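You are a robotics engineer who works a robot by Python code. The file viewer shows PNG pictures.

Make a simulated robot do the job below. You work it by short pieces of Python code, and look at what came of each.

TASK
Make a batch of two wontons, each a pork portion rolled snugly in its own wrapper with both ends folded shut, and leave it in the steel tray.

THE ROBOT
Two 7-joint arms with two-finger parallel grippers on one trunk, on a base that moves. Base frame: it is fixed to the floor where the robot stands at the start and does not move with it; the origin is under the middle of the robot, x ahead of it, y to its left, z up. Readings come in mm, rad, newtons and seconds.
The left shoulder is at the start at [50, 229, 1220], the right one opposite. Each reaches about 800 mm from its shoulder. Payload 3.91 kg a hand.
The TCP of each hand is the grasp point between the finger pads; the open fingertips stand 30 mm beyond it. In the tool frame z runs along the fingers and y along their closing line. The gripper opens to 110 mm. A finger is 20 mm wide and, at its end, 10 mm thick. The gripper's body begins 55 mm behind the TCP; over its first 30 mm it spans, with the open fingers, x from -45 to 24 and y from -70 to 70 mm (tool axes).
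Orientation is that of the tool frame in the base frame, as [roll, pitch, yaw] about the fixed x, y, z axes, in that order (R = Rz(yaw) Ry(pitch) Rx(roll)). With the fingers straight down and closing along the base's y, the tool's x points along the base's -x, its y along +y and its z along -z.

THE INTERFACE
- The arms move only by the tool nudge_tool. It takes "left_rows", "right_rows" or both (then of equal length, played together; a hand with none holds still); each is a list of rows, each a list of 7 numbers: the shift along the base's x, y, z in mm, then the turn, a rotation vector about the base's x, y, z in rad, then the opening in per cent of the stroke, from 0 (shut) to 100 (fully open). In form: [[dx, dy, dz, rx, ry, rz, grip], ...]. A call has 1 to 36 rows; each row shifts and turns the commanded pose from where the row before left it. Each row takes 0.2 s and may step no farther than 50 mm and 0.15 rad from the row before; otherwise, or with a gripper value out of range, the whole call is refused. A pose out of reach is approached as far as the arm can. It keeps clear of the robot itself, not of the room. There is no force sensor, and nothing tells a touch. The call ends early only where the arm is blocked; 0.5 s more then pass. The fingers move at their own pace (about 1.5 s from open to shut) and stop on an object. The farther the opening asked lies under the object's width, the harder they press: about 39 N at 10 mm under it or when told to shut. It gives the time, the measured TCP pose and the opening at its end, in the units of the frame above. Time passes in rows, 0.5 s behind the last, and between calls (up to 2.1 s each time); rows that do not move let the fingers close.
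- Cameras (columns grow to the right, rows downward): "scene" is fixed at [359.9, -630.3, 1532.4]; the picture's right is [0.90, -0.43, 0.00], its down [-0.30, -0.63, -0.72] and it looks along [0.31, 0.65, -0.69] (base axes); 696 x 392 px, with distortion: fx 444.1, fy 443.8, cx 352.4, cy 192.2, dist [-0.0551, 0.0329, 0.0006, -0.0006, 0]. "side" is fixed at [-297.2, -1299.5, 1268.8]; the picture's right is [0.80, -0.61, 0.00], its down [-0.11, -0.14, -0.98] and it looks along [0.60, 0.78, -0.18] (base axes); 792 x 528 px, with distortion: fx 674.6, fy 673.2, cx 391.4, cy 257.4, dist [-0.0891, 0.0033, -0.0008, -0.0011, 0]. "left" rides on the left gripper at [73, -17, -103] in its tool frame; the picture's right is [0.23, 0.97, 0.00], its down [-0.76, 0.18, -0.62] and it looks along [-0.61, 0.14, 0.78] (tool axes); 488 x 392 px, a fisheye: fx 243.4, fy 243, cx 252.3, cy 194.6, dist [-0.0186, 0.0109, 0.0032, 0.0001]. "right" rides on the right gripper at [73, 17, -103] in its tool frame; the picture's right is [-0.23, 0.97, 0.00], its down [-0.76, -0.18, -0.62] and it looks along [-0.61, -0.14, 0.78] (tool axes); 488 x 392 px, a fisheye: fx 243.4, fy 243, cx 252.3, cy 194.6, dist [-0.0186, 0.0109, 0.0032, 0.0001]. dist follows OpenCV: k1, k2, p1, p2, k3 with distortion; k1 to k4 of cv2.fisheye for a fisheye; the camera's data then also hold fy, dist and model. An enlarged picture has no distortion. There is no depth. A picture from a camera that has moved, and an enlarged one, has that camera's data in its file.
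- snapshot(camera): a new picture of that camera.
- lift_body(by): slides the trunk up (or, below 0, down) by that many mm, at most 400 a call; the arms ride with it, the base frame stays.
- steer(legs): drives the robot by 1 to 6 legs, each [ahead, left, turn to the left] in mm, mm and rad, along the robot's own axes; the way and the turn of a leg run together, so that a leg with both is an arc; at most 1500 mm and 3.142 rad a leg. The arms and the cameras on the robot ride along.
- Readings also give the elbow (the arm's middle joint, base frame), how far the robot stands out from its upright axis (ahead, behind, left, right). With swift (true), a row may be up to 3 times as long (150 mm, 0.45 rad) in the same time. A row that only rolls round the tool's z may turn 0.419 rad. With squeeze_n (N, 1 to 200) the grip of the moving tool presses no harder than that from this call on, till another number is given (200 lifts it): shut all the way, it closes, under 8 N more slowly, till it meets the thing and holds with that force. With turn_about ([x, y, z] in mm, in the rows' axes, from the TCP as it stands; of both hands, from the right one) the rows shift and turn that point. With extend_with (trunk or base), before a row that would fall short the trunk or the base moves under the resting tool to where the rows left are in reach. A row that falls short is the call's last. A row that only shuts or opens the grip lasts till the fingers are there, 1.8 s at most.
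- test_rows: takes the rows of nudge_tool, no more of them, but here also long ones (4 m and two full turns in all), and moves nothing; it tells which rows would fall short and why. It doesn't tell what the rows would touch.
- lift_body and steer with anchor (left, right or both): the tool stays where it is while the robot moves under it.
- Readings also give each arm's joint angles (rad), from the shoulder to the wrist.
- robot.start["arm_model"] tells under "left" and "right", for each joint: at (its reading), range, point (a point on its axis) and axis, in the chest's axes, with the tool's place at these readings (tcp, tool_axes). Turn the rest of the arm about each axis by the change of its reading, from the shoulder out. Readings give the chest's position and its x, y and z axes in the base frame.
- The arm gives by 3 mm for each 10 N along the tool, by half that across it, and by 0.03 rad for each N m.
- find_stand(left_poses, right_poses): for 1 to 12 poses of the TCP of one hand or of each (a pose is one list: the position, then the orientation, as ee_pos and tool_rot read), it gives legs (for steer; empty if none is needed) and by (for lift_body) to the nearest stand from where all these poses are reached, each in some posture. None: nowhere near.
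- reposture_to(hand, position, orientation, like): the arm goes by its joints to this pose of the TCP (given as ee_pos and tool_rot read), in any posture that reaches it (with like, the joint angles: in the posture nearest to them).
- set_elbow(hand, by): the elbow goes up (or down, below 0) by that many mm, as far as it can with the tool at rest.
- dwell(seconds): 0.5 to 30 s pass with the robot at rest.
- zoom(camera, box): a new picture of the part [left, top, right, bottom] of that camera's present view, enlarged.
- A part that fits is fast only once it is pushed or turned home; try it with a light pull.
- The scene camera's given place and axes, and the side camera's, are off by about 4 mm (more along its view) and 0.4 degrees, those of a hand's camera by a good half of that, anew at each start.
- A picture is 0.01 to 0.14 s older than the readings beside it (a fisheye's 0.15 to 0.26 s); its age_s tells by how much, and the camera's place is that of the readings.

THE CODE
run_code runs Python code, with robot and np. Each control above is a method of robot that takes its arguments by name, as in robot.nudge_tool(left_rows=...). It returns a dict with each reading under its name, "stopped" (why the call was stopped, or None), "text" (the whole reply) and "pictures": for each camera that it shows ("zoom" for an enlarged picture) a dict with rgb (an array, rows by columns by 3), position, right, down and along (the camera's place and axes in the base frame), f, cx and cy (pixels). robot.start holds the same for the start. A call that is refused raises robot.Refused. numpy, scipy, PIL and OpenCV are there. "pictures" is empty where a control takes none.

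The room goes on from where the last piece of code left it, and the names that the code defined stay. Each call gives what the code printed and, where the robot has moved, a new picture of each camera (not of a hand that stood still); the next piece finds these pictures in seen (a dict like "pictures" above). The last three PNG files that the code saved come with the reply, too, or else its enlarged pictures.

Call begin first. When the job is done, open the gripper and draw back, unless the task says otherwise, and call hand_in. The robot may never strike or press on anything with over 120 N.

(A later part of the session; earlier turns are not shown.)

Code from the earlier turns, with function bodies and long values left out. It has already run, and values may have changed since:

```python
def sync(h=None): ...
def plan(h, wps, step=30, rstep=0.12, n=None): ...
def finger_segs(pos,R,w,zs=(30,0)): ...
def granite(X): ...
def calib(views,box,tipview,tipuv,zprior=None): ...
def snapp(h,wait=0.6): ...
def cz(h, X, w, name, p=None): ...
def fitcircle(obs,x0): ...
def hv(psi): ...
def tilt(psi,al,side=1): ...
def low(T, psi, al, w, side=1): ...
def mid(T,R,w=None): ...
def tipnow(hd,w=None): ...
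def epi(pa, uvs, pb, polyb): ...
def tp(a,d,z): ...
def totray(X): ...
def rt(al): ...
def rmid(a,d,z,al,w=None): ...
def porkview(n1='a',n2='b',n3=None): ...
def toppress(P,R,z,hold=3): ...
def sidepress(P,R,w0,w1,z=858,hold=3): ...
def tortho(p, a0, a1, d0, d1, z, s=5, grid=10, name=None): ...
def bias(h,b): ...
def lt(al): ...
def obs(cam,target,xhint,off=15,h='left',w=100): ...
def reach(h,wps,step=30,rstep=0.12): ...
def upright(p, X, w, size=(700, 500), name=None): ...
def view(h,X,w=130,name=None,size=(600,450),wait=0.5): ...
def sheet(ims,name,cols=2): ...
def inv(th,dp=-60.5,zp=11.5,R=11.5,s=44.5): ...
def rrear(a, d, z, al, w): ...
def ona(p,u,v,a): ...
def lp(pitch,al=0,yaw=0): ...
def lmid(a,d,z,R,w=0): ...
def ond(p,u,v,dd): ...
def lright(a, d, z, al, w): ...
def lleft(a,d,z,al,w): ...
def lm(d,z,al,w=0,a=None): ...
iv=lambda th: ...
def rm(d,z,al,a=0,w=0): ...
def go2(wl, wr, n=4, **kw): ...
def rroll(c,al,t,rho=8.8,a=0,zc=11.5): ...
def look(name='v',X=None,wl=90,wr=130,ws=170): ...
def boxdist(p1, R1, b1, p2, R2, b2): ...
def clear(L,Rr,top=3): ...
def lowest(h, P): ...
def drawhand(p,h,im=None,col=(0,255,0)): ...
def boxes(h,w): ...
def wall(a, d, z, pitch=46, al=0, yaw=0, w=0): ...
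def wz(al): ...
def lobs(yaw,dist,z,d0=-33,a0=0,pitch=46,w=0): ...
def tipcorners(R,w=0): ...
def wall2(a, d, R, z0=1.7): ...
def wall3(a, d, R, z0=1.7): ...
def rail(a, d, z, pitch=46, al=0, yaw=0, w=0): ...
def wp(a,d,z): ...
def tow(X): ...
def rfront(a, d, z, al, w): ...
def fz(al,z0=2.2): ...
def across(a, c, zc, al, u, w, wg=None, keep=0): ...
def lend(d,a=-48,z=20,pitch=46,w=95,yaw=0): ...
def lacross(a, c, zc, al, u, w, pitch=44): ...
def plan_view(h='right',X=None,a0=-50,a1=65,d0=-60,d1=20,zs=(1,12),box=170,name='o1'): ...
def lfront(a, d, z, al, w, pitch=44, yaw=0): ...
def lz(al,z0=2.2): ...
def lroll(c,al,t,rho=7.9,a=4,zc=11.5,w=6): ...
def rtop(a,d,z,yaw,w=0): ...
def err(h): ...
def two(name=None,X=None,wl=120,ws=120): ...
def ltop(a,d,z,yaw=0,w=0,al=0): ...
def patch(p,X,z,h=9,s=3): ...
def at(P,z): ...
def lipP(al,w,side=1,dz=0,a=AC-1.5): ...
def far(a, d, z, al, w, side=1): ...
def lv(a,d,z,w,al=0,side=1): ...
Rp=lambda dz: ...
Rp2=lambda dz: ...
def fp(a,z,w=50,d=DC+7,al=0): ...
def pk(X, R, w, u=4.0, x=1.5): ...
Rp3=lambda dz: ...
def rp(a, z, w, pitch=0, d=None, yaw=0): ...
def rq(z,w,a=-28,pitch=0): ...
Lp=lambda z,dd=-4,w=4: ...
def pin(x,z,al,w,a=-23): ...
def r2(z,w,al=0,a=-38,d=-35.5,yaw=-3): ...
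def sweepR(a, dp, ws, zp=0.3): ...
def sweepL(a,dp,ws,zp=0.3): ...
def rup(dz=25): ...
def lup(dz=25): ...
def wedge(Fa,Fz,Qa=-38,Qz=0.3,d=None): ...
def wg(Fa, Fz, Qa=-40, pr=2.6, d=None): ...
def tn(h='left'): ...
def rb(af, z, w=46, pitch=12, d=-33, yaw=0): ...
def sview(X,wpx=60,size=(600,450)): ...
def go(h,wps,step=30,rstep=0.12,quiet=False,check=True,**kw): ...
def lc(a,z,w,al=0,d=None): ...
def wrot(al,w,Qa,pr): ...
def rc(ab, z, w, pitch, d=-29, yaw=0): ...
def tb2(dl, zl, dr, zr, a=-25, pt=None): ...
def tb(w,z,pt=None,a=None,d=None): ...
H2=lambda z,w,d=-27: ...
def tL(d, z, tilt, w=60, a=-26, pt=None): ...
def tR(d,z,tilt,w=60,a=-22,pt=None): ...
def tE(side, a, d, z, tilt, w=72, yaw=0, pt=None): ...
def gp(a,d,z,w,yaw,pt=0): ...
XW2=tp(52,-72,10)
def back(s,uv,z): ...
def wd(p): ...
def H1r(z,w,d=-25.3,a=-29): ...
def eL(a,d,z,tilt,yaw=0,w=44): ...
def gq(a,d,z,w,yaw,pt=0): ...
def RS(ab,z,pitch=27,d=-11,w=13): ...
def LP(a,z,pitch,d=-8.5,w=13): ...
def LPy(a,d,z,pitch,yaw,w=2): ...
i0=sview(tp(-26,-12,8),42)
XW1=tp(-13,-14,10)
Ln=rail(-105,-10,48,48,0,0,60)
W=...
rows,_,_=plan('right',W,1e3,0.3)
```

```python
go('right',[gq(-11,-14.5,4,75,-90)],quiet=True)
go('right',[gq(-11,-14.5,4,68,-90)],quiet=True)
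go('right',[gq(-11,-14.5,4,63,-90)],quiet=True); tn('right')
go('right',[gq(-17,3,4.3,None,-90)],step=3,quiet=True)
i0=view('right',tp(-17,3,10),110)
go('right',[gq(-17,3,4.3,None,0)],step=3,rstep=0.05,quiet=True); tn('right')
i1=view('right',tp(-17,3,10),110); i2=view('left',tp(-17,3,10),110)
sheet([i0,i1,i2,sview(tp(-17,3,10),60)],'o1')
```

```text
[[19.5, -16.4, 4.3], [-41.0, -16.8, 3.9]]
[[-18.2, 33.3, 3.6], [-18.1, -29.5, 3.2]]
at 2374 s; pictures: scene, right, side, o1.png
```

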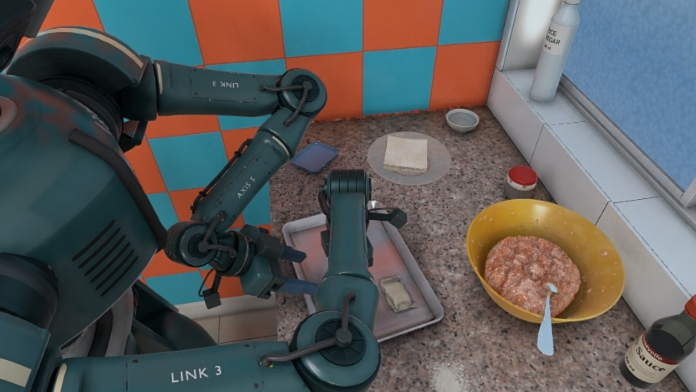

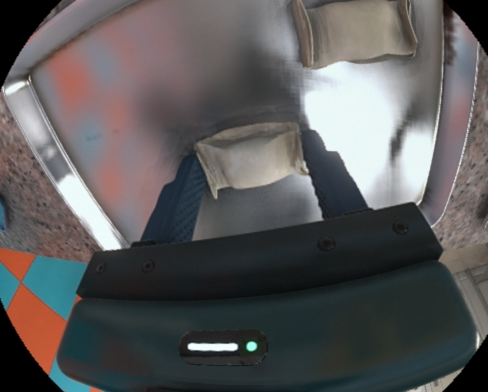

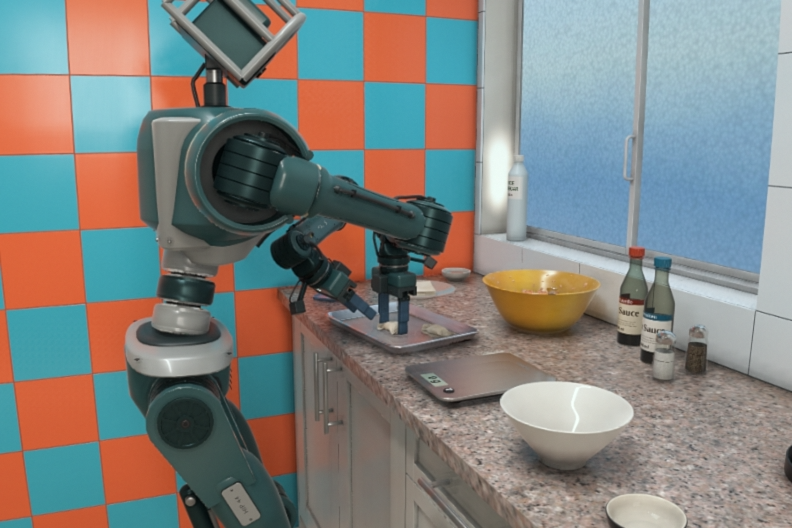

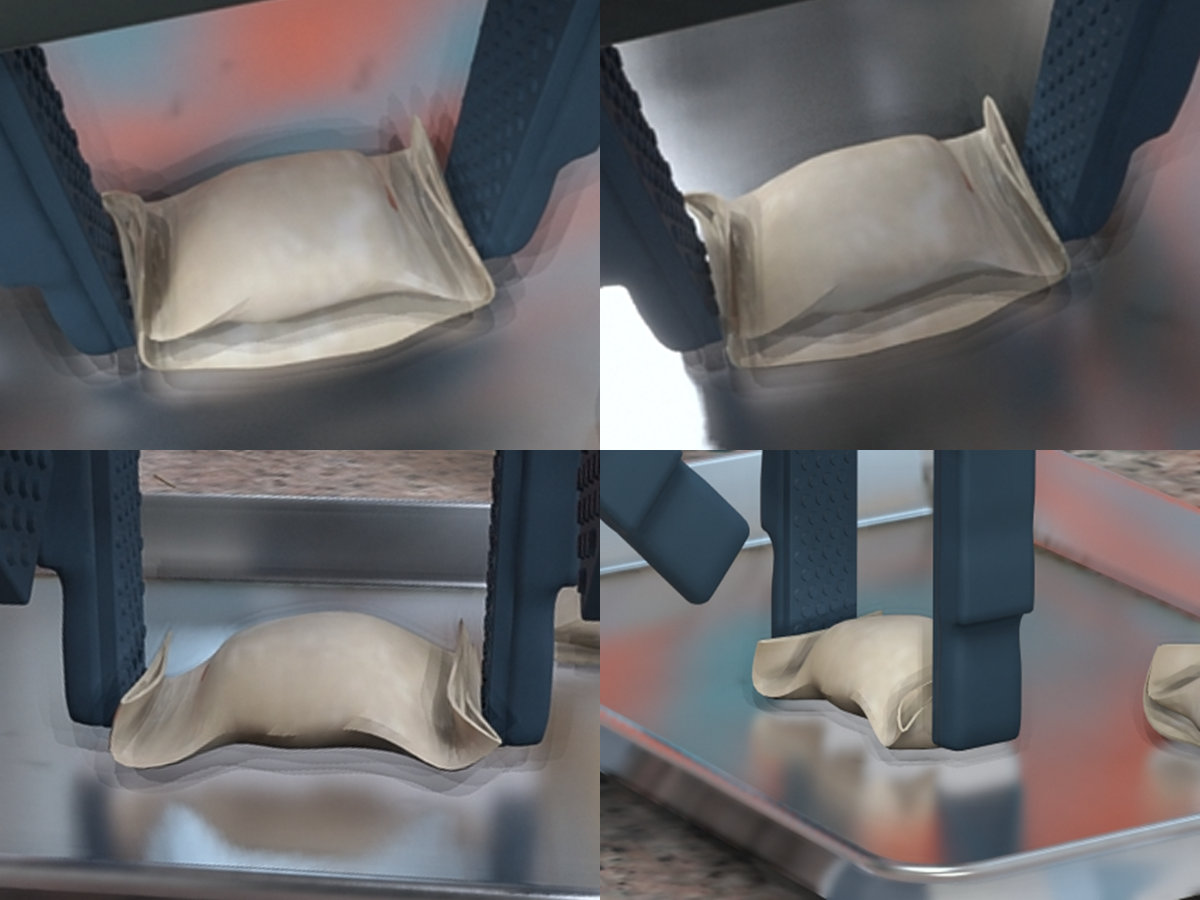

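```python
go('right',[gq(-17,-4,4.3,None,90)],step=3,rstep=0.05,quiet=True); tn('right')
go('right',[gq(-17,-4,4.3,86,90)],quiet=True)
go('right',[gq(-17,-4,44,86,90)],step=6,quiet=True)
go('right',[gq(-30,-5,50,100,0)],step=10,rstep=0.12,quiet=True)
XW1=tp(-17,-5,10)
z=plan_view('right',a0=-70,a1=30,d0=-35,d1=40,zs=(4,14),box=200,name='o2')
sheet([view('left',XW1,80),sview(XW1,50)],'o1')
```

```text
[[-47.0, -5.1, 3.5], [15.8, -5.2, 3.3]]
cam [ 43. -27. 180.]
at 2387 s; pictures: scene, right, side, o2.png, o1.png
```

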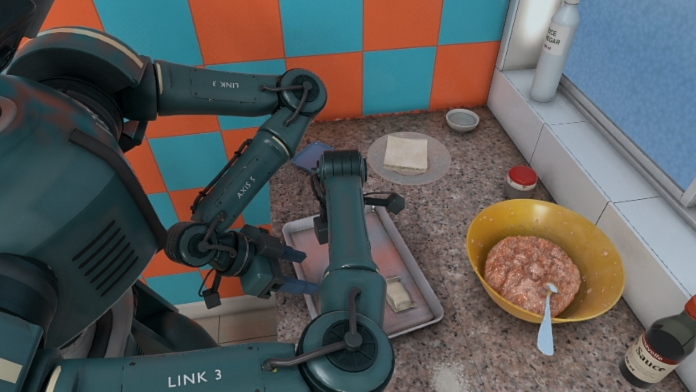

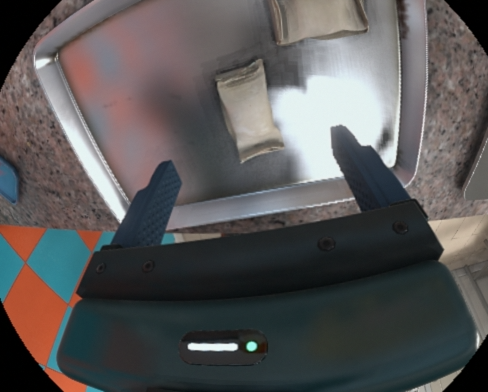

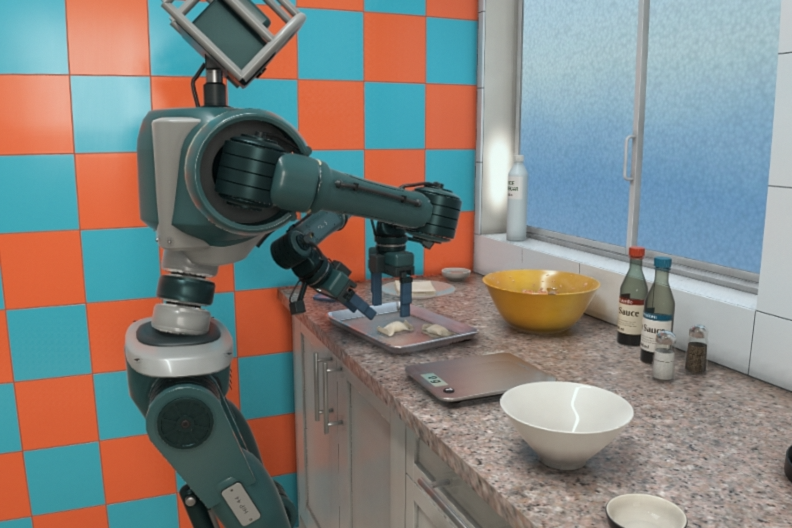

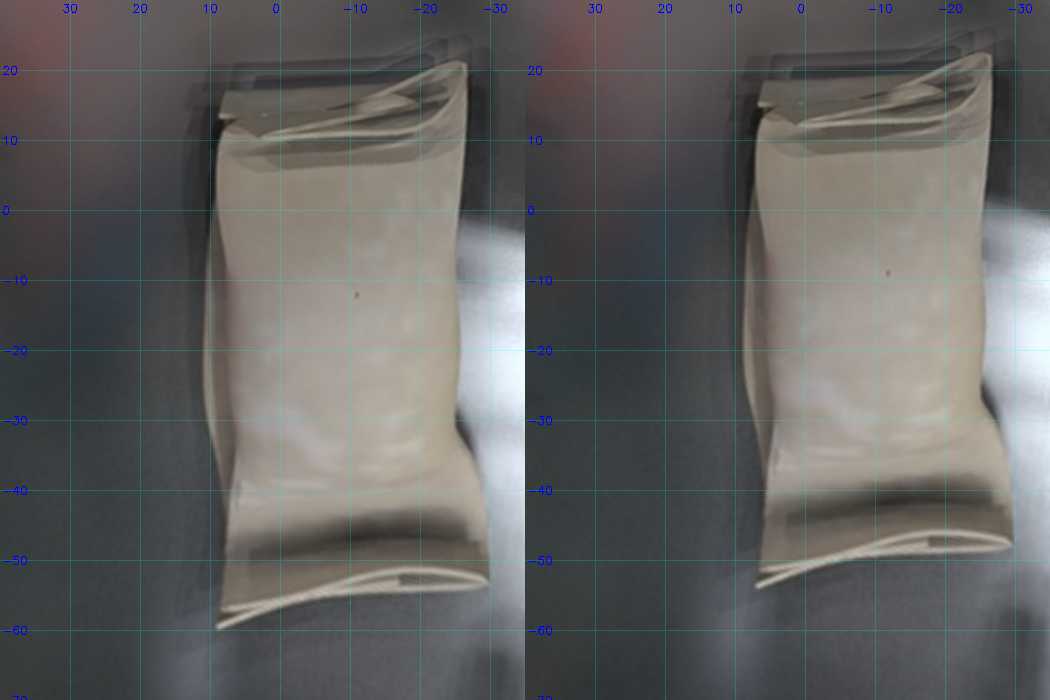

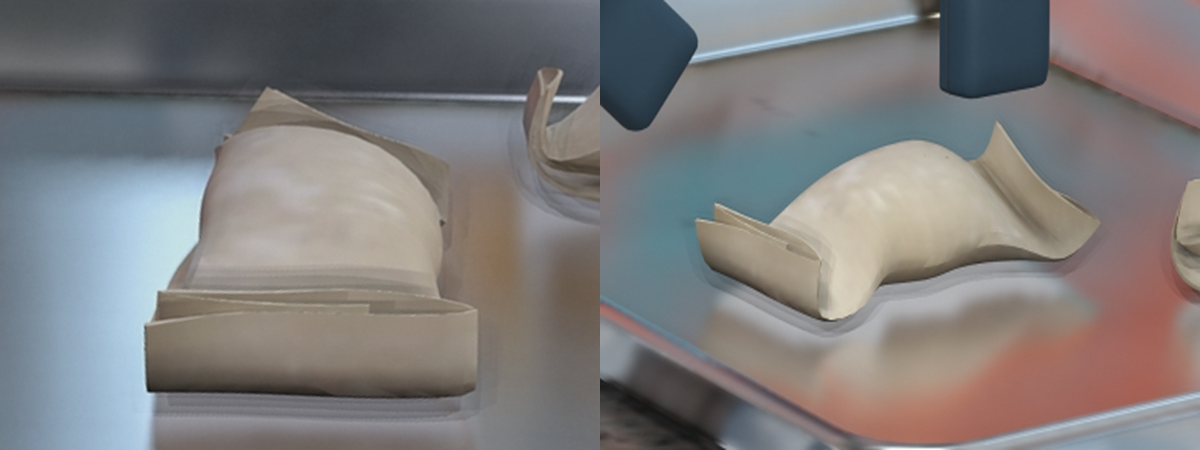

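```python
go('right',[gq(10,-6,50,13,0,3)],step=12,quiet=True)
go('right',[RS(43,36,6,-6),RS(42,2,6,-6)],step=8,rstep=0.06,quiet=True)
go('right',[RS(35.5,1.6,6,-6)],step=1.5,quiet=True); tn('right')
go('left',[rail(-100,-11,48,46,0,0,15)],step=10,quiet=True)
go('left',[LPy(-76,-11,30,44,4,15),LPy(-69,-10.5,8,45,4,15),LPy(-67,-10,2.6,46,4,15)],step=6,rstep=0.05,quiet=True); tn('left')
ims=[]
for P in [(-61,-9.5,2.4,46),(-56.5,-9,2.4,45)]:
    go('left',[LPy(*P,4,15)],step=1.5,rstep=0.03,quiet=True); tn('left')
    ims+=[view('left',tp(-46,-9,8),70),sview(tp(-28,-10,8),42)]
sheet(ims,'o1')
```

```text
[[27.6, 1.5, 2.6], [27.6, -10.9, 2.5]]
[[-61.3, -16.1, 9.1], [-62.3, -1.4, 9.1]]
[[-55.0, -14.6, 9.4], [-56.0, 0.1, 9.4]]
[[-49.7, -15.8, 8.7], [-50.7, -1.0, 8.7]]
at 2399 s; pictures: scene, right, left, side, o1.png
```

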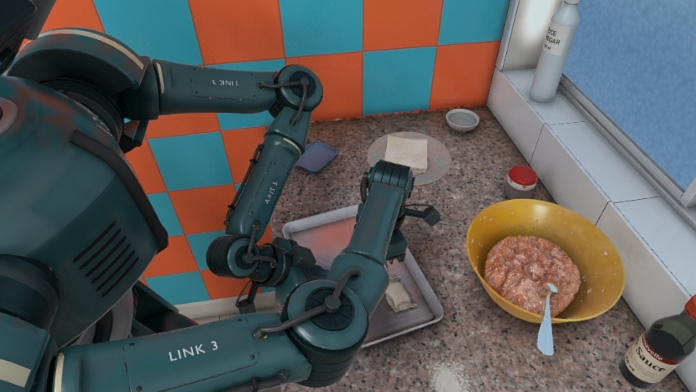

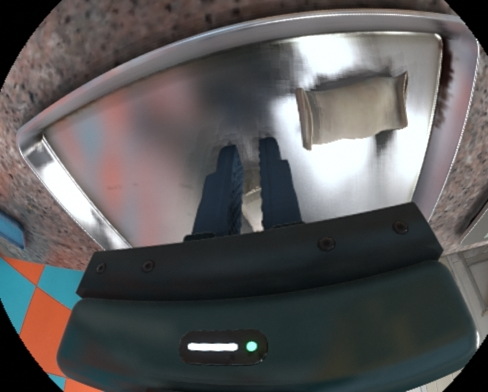

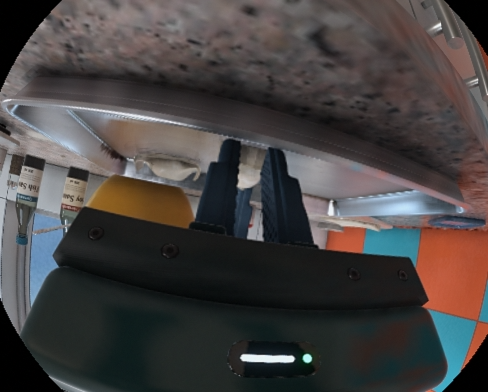

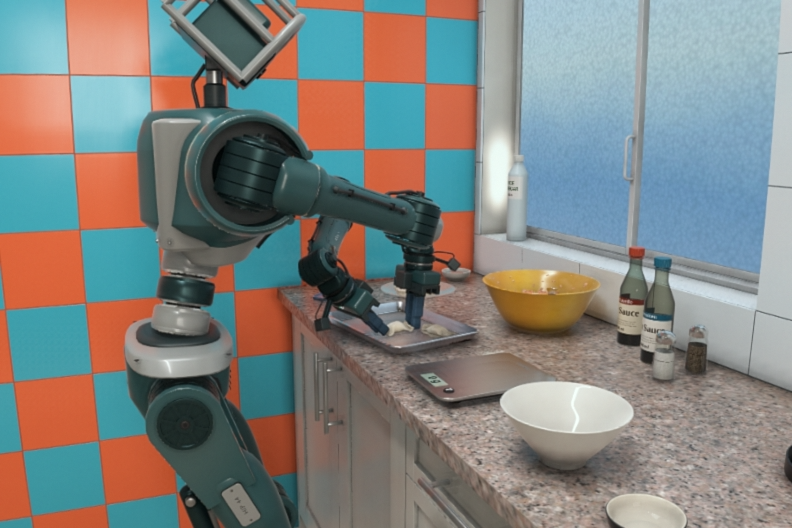

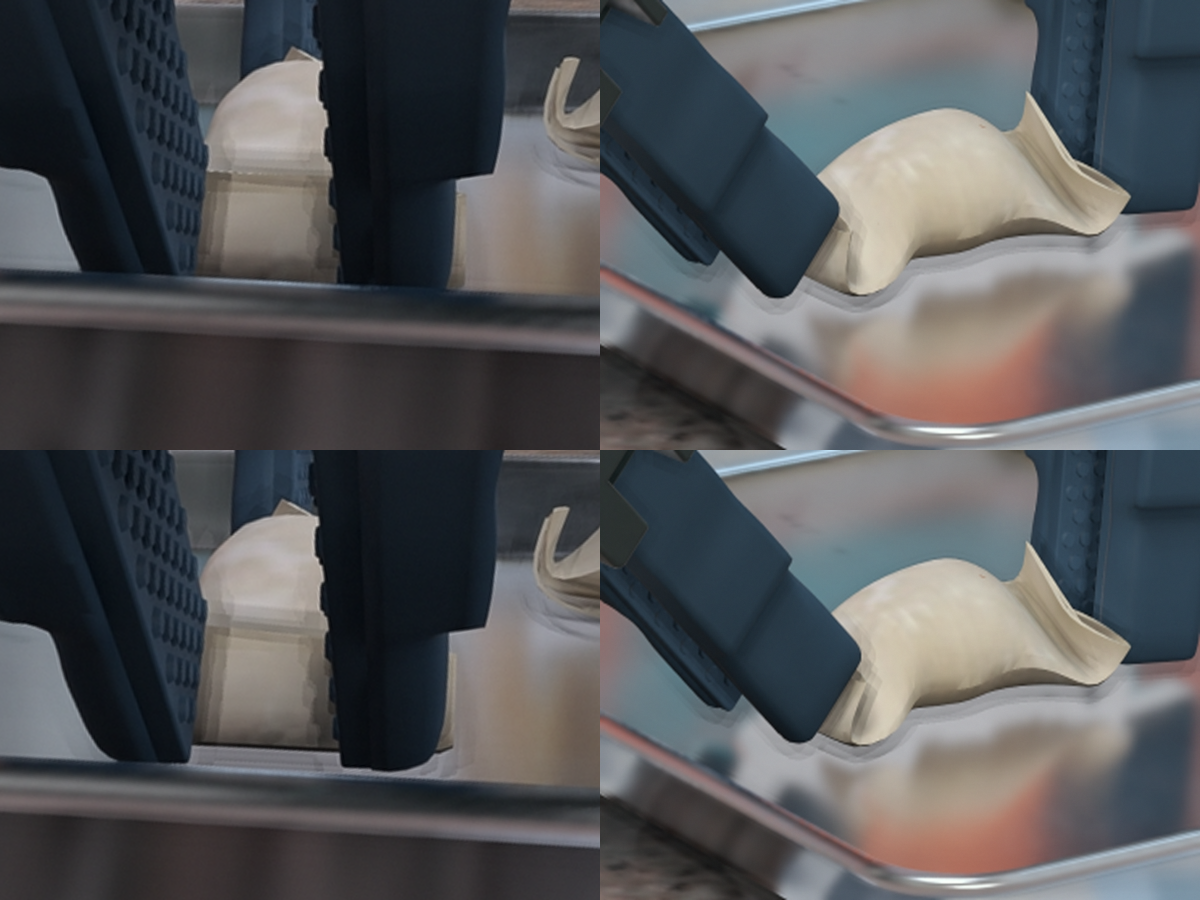

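```python
ims=[]
for P in [(-54,-10,2.4,41),(-54.5,-10.5,2.0,31),(-55.5,-10.5,1.2,22)]:
    go('left',[LPy(*P,4,15)],step=1.5,rstep=0.03,quiet=True); tn('left')
    ims+=[view('left',tp(-44,-9,8),70),sview(tp(-28,-10,8),42)]
sheet(ims,'o1')
```

```text
[[-47.3, -16.1, 8.6], [-48.3, -1.3, 8.6]]
[[-45.3, -16.2, 7.9], [-46.3, -1.5, 7.8]]
[[-44.5, -17.7, 5.0], [-45.5, -2.9, 5.0]]
at 2404 s; pictures: scene, left, side, o1.png
```

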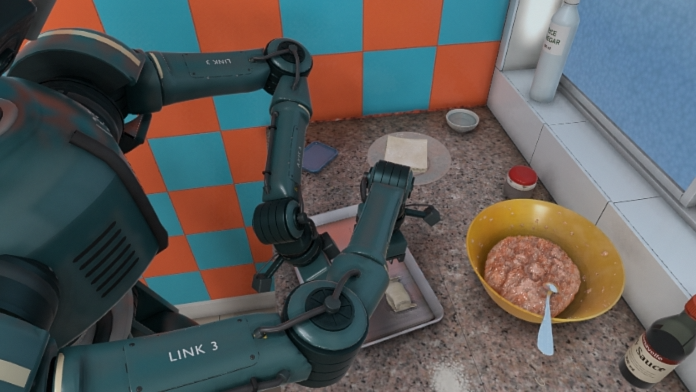

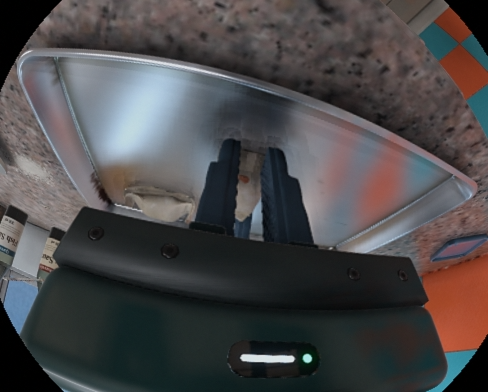

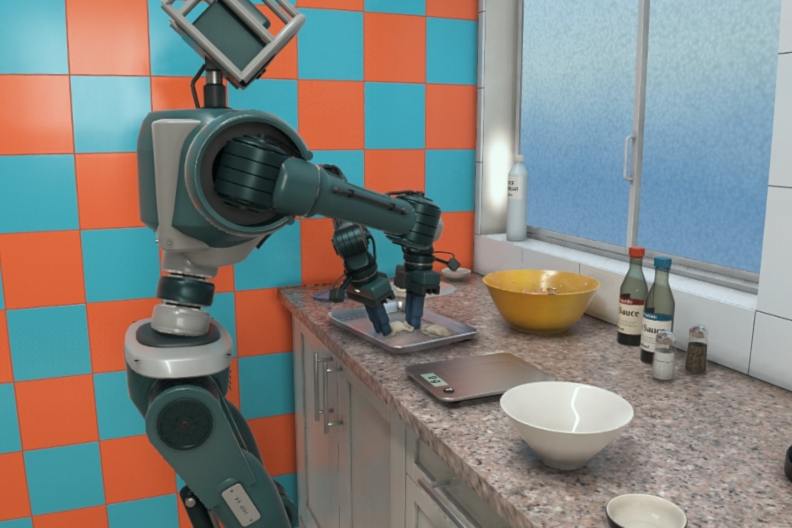

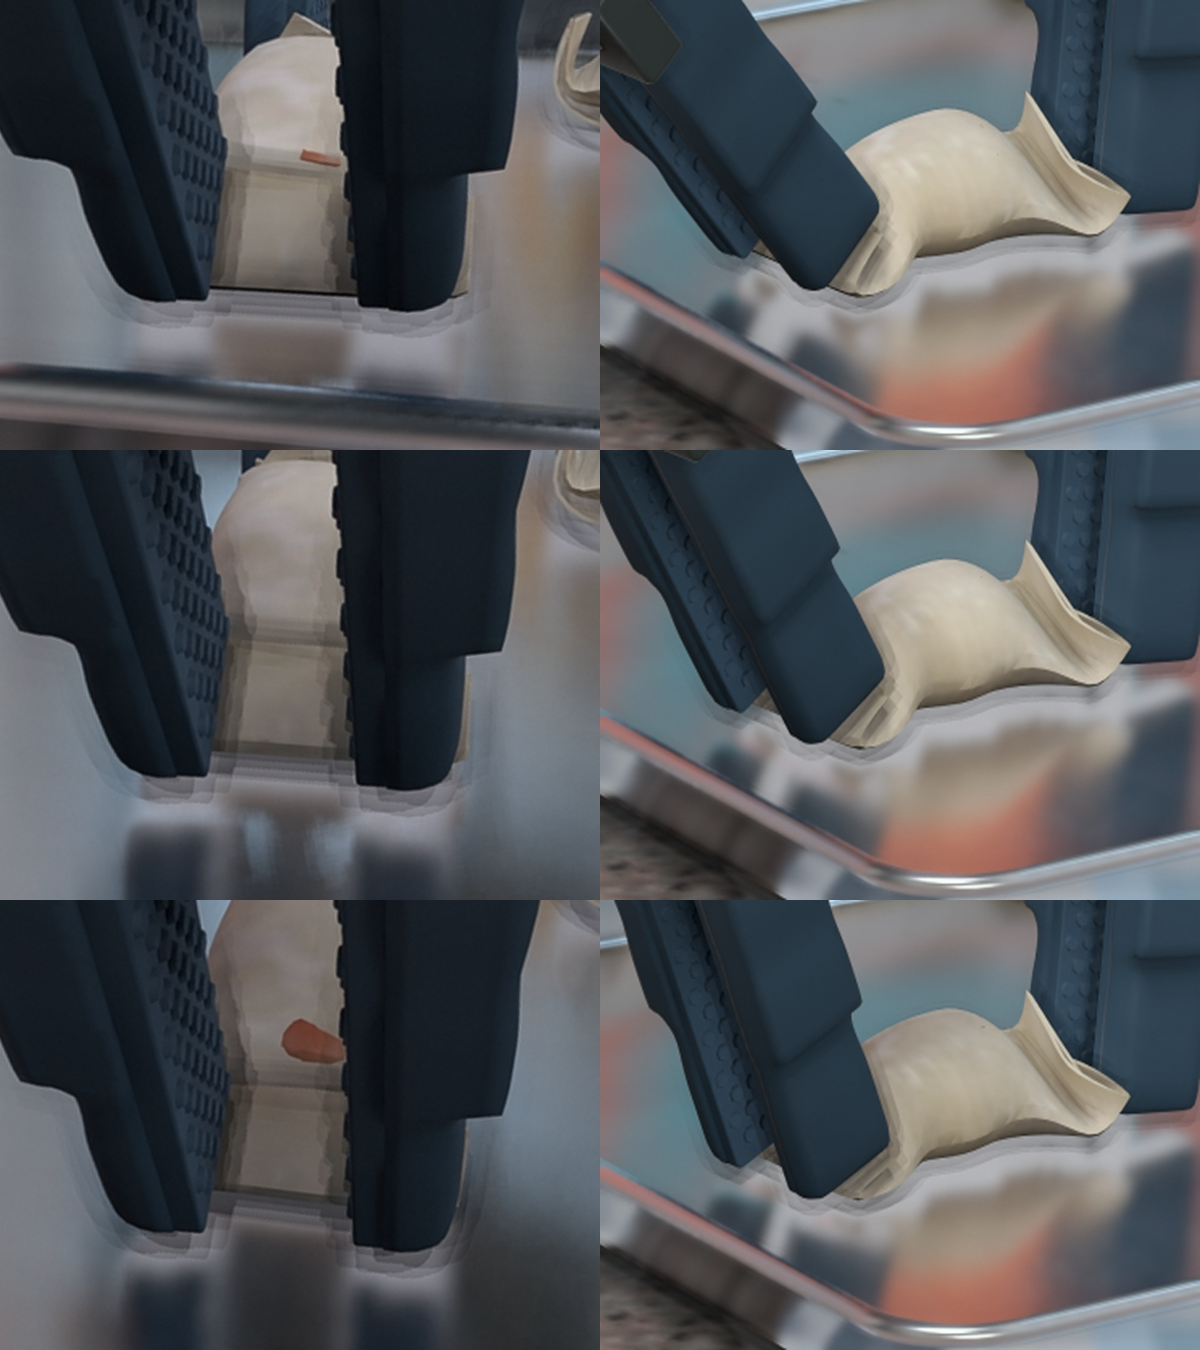

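```python
go('left',[LPy(-55,-10.5,10,25,4,15),LPy(-60,-10.5,28,30,4,15),LP(-92,38,42,-10,60)],step=4,rstep=0.04,quiet=True)
go('right',[RS(42,3,6,-6),RS(42,40,6,-6),gq(-10,-5,50,100,0),gq(-36,-2,52,100,0)],step=8,rstep=0.06,quiet=True)
z=plan_view('right',a0=-70,a1=30,d0=-35,d1=40,zs=(4,14),box=200,name='o2')
sheet([view('left',XW1,80),sview(XW1,50)],'o1')
```

```text
cam [ 37. -23. 183.]
at 2413 s; pictures: scene, right, left, side, o2.png, o1.png
```

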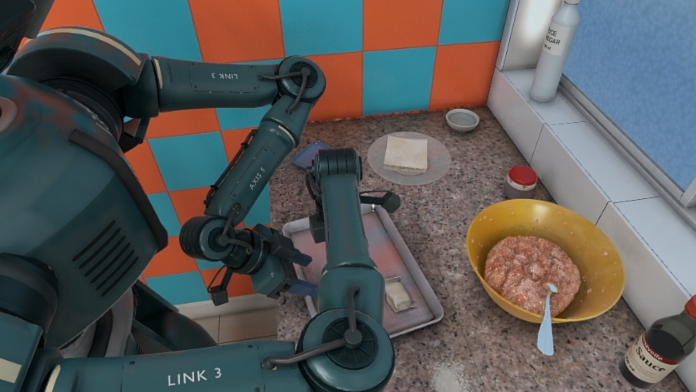

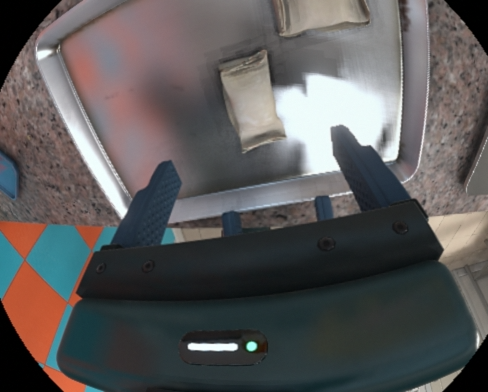

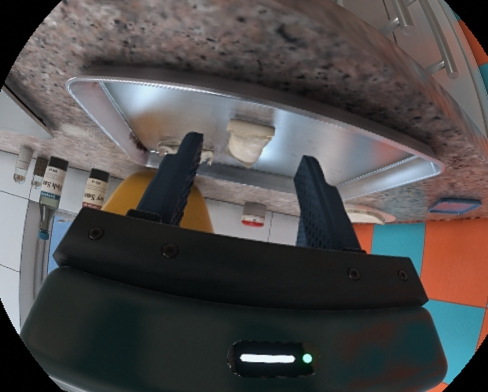

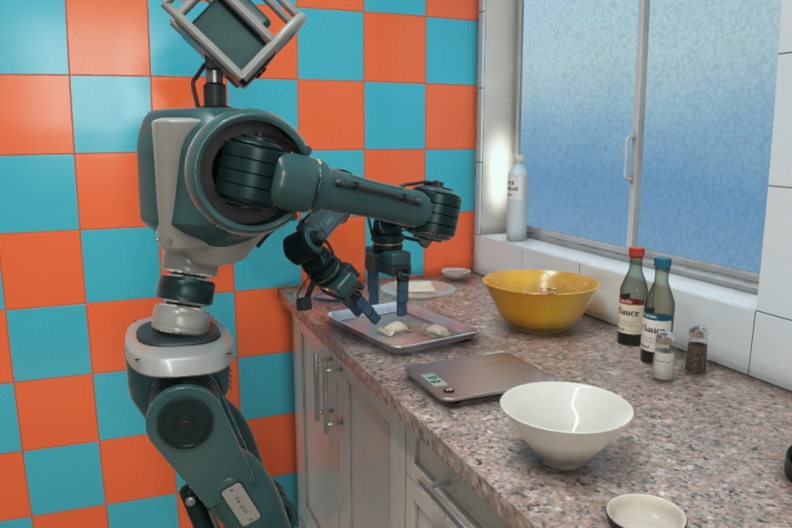

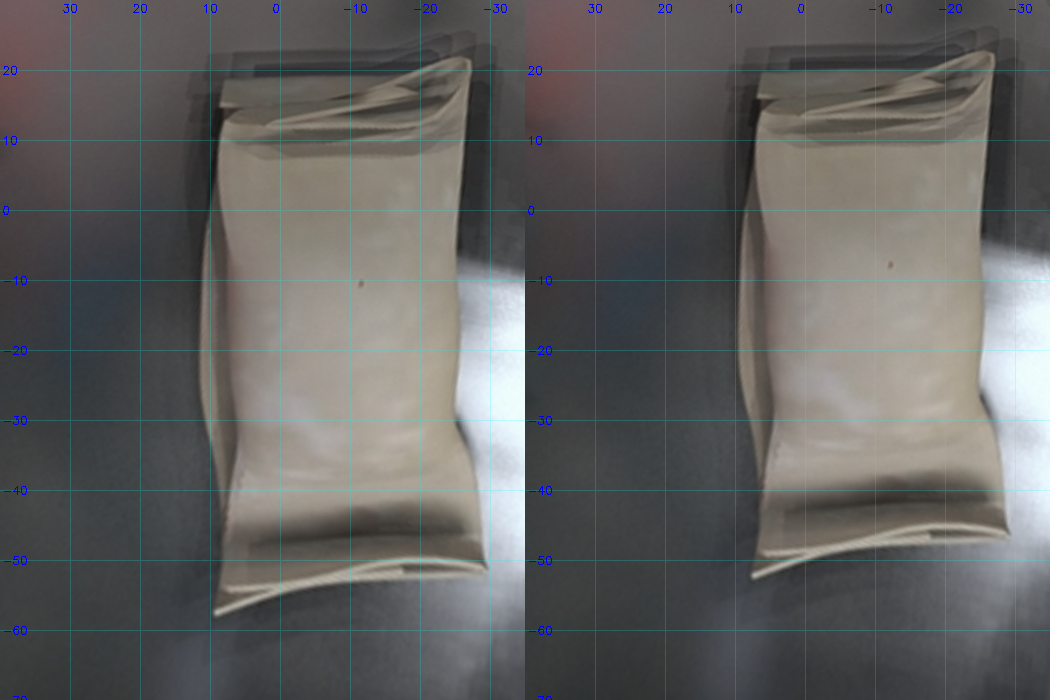

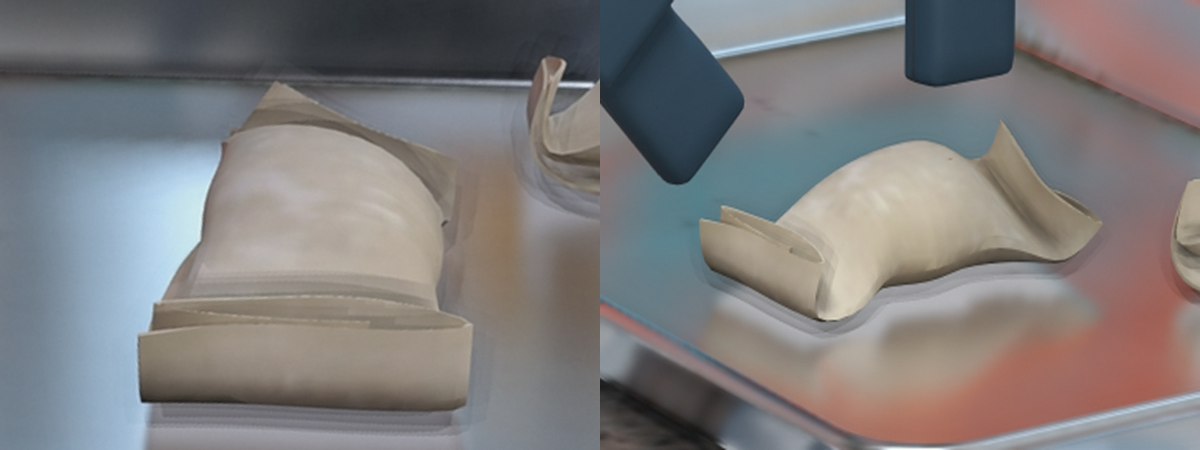

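```python
import inspect
print(XW1, XW2)
print(tn('left'), tn('right'))
r=robot.snapshot(camera='scene')
print(r['text'][:1500])
```

```text
[ 560.66  -191.651  862.   ] [ 624.191 -263.858  862.   ]
[[-85.1, -39.4, 43.9], [-84.9, 20.1, 43.7]]
[[-33.7, 47.3, 52.0], [-34.0, -52.9, 51.4]]
None None
taken
at 2413 s; pictures: none, as the robot has not moved
```

```python
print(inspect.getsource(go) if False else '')
r=robot.nudge_tool(left_rows=[[0,0,25,0,0,0,60],[0,0,25,0,0,0,60]], right_rows=[[0,0,25,0,0,0,100],[0,0,25,0,0,0,100]])
print(r['text'][:2000])
try:
    sync()
except Exception as e:
    print('sync',e)
```

```text
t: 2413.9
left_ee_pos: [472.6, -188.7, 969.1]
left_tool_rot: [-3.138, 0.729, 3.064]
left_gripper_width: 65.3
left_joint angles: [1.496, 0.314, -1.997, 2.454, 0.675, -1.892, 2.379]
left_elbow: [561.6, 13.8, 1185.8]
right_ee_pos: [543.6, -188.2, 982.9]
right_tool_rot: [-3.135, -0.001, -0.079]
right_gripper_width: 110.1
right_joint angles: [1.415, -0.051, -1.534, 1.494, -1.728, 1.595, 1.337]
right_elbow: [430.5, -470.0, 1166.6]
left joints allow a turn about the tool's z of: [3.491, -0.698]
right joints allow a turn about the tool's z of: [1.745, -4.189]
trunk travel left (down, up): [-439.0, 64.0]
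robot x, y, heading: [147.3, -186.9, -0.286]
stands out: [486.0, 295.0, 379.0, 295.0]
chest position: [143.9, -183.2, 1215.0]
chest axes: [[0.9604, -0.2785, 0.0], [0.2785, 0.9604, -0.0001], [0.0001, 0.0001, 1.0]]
at 2414 s; pictures: scene, right, left, side
```

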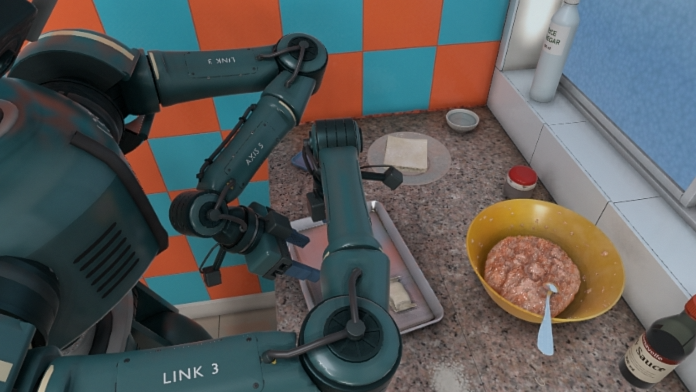

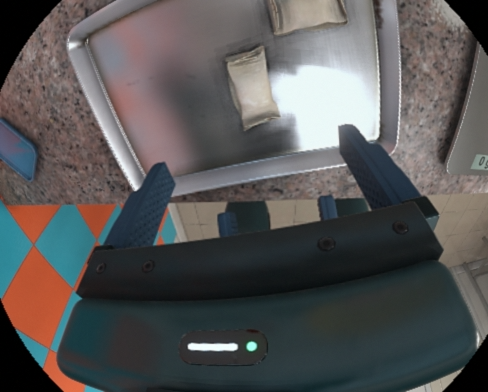

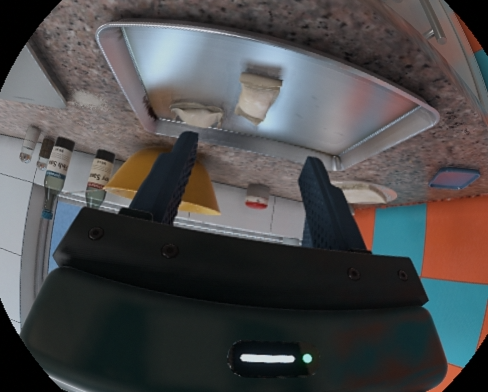

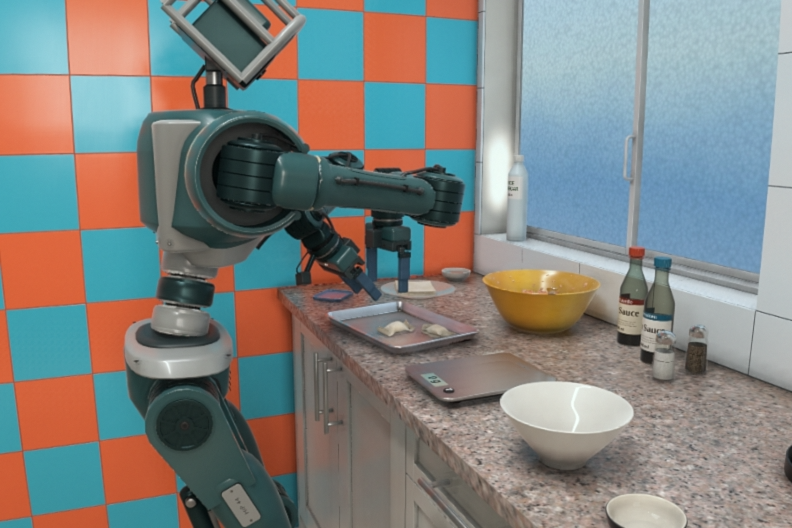

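```python
from PIL import Image
robot.dwell(seconds=5)
ims=[]
for cam,box in (('right',[205,0,365,140]),('left',[160,55,300,140]),('side',[365,305,465,355]),('scene',[365,260,445,330])):
    r=robot.zoom(camera=cam,box=box)
    im=Image.fromarray(r['pictures']['zoom']['rgb'])
    im.thumbnail((700,520))
    ims.append(im)
W=Image.new('RGB',(1400,1040))
for i,im in enumerate(ims):
    W.paste(im,((i%2)*700,(i//2)*520))
W.save('fin1.png')
```

```text
at 2419 s; pictures: scene, side, fin1.png
```

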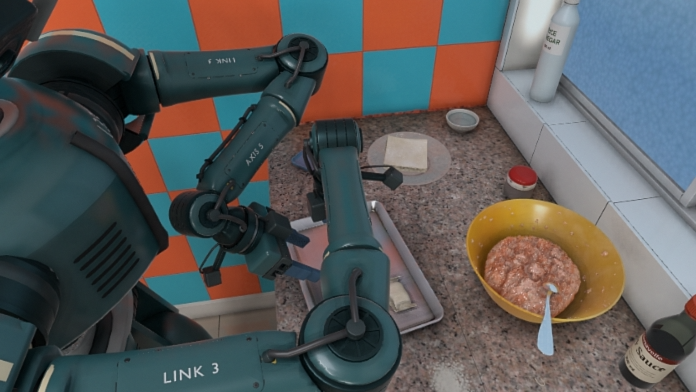

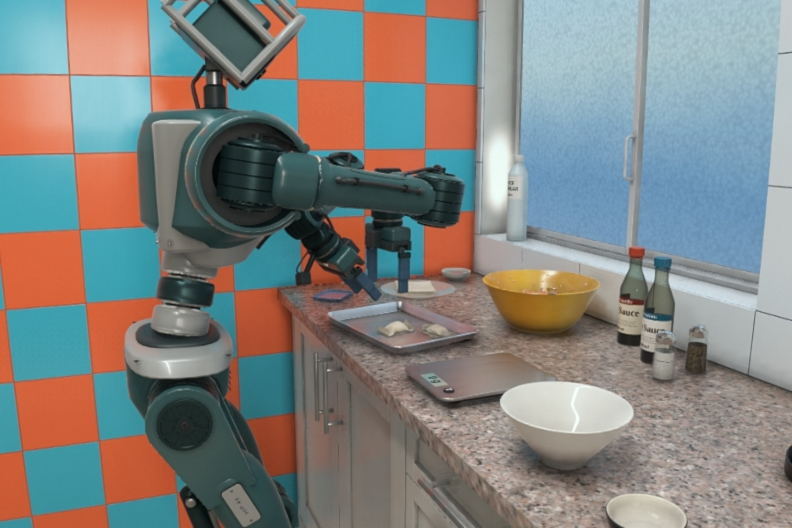

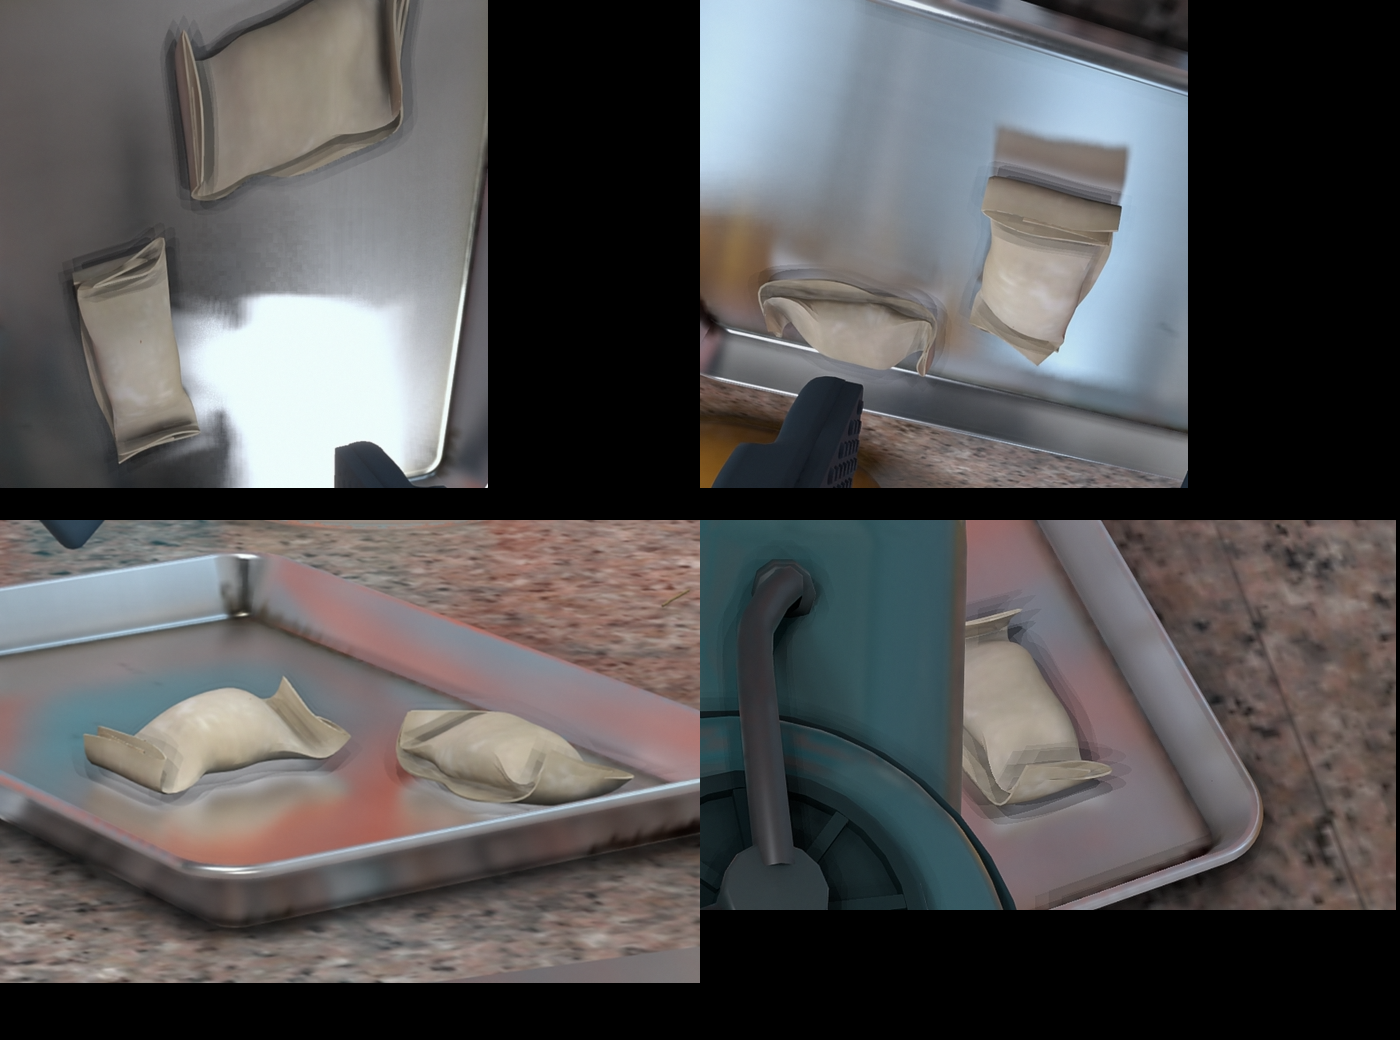

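```python
L=[[-5,0,25,0,0,0,100]]*3
R=[[-10,-35,25,0,0,0,100]]*4
L=L+[[0,0,0,0,0,0,100]]
r=robot.test_rows(left_rows=L,right_rows=R)
print(r['text'])
print(wd(np.array([561.6,13.8,1185.8])))
```

```text
left hand would fall short: row 2, 3 (row 2: joint 4 at its end (1 is at the shoulder); short by 7.0 mm and 0.0 rad; the last pose is in reach with the trunk moved by 50.0 mm; with extend_with the robot looks for a place from which the rows are in reach)
297.0276009347783
at 2419 s; pictures: scene, side
```

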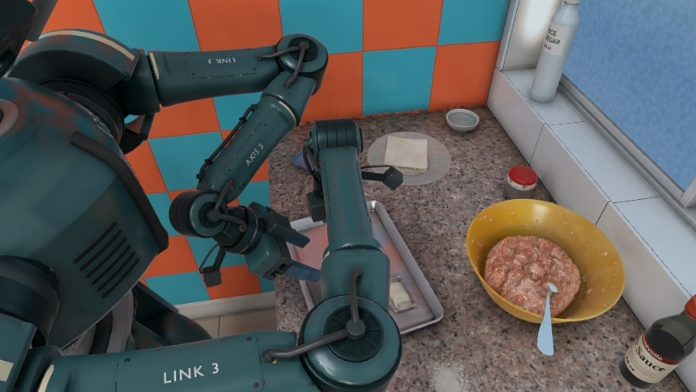

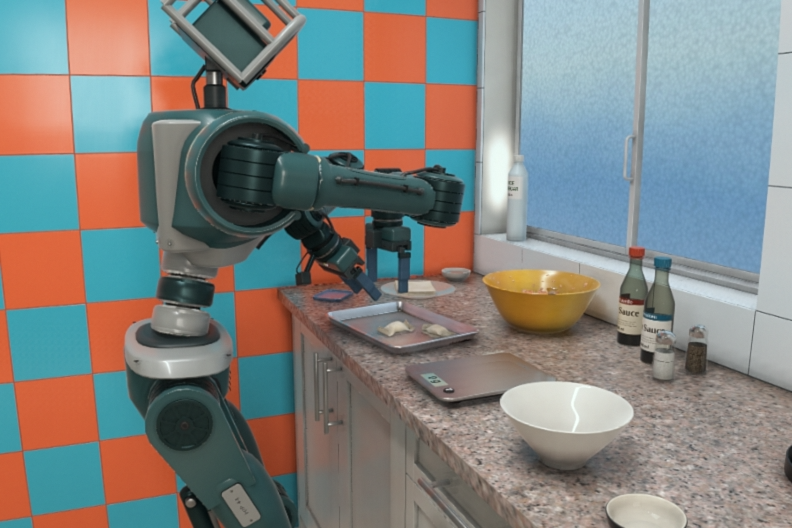

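```python
r=robot.lift_body(by=55)
print(r['stopped'], r['left_ee_pos'], r['right_ee_pos'])
R=[[-5,-35,15,0,0,0,100]]*4
t=robot.test_rows(right_rows=R); print(t['text'])
if 'short' not in t['text']:
    r=robot.nudge_tool(right_rows=R); print(r['stopped'], r['right_ee_pos'], r['right_elbow'])
L=[[5,25,8,0,0,0,100]]*3+[[0,0,0,0,0,0,100]]
t=robot.test_rows(left_rows=L); print(t['text'])
if 'short' not in t['text']:
    r=robot.nudge_tool(left_rows=L); print(r['stopped'], r['left_ee_pos'], r['left_elbow'], wd(np.array(r['left_elbow'])))
print(r['text'])
```

```text
None [473.4, -190.4, 1023.0] [543.1, -189.2, 1036.5]
every row is in reach
None [523.2, -328.6, 1098.4] [382.0, -595.5, 1247.4]
left hand would fall short: row 1, 2, 3 (row 1: joint 4 at its end (1 is at the shoulder); short by 4.0 mm and 0.0 rad; the last pose is in reach with the trunk moved by -250.0 mm; with extend_with the robot looks for a place from which the rows are in reach)
t: 2421.4
left_ee_pos: [473.2, -189.7, 1023.5]
left_tool_rot: [-3.136, 0.729, 3.066]
left_gripper_width: 65.3
left_joint angles: [1.494, 0.309, -2.009, 2.447, 0.667, -1.887, 2.386]
left_elbow: [564.1, 11.1, 1243.1]
right_ee_pos: [523.2, -328.6, 1098.4]
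right_tool_rot: [-3.133, -0.001, -0.08]
right_gripper_width: 110.1
right_joint angles: [1.487, 0.386, -1.429, 1.831, -1.616, 1.688, 1.232]
right_elbow: [382.0, -595.5, 1247.4]
right joints allow a turn about the tool's z of: [1.745, -4.189]
trunk travel left (down, up): [-494.0, 9.0]
robot x, y, heading: [147.3, -186.9, -0.286]
stands out: [505.0, 295.0, 378.0, 384.0]
chest position: [144.7, -183.3, 1273.1]
chest axes: [[0.9605, -0.2784, 0.0], [0.2784, 0.9605, -0.0001], [0.0, 0.0001, 1.0]]
at 2421 s; pictures: scene, right, left, side
```

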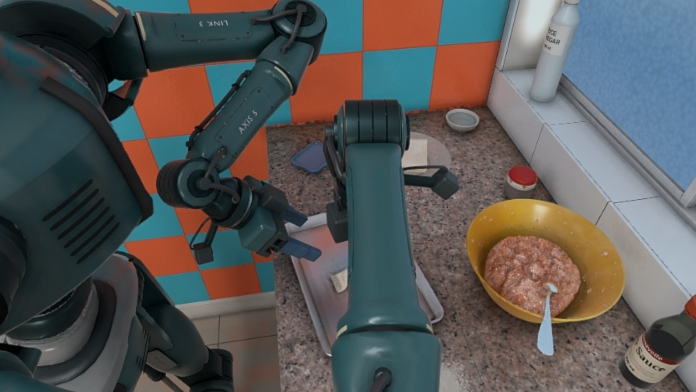

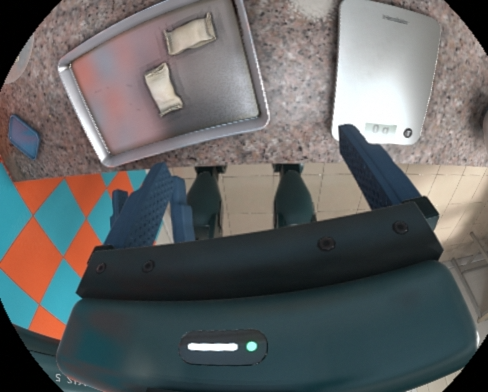

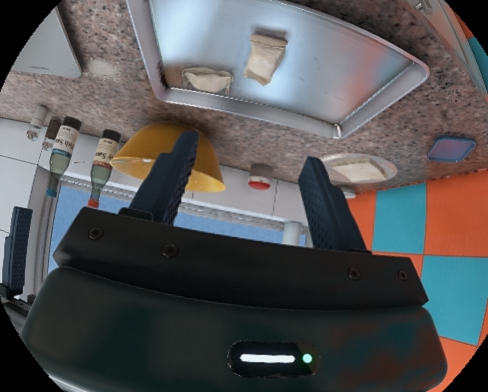

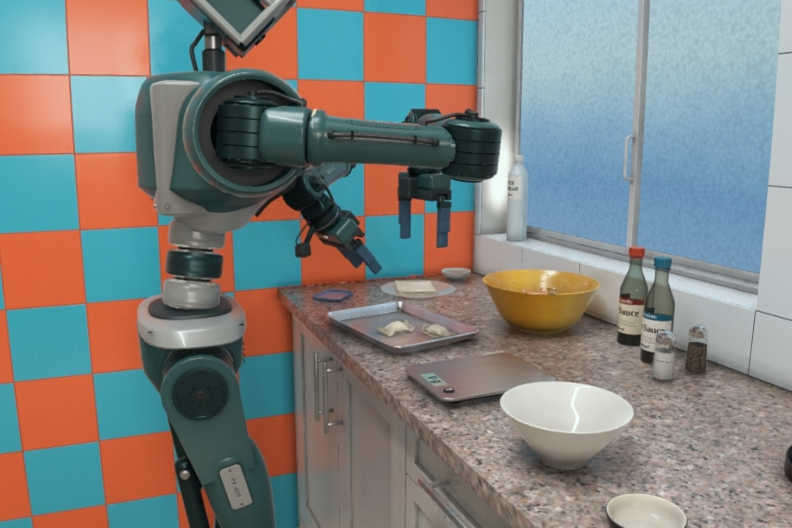

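```python
r=robot.nudge_tool(left_rows=[[0,0,0,0,0,0,100]])
print(r['stopped'], r['left_gripper_width'])
robot.dwell(seconds=15)
ims=[]
for cam,box in (('right',[130,0,235,125]),('left',[170,20,300,105]),('side',[365,305,465,355]),('right',[40,0,290,180])):
    r=robot.zoom(camera=cam,box=box)
    im=Image.fromarray(r['pictures']['zoom']['rgb'])
    s=min(700/im.width,520/im.height)
    im=im.resize((int(im.width*s),int(im.height*s)),Image.LANCZOS)
    ims.append(im)
W=Image.new('RGB',(1400,1040))
for i,im in enumerate(ims):
    W.paste(im,((i%2)*700,(i//2)*520))
W.save('fin2.png')
```

```text
None 109.5
at 2437 s; pictures: scene, left, side, fin2.png
```

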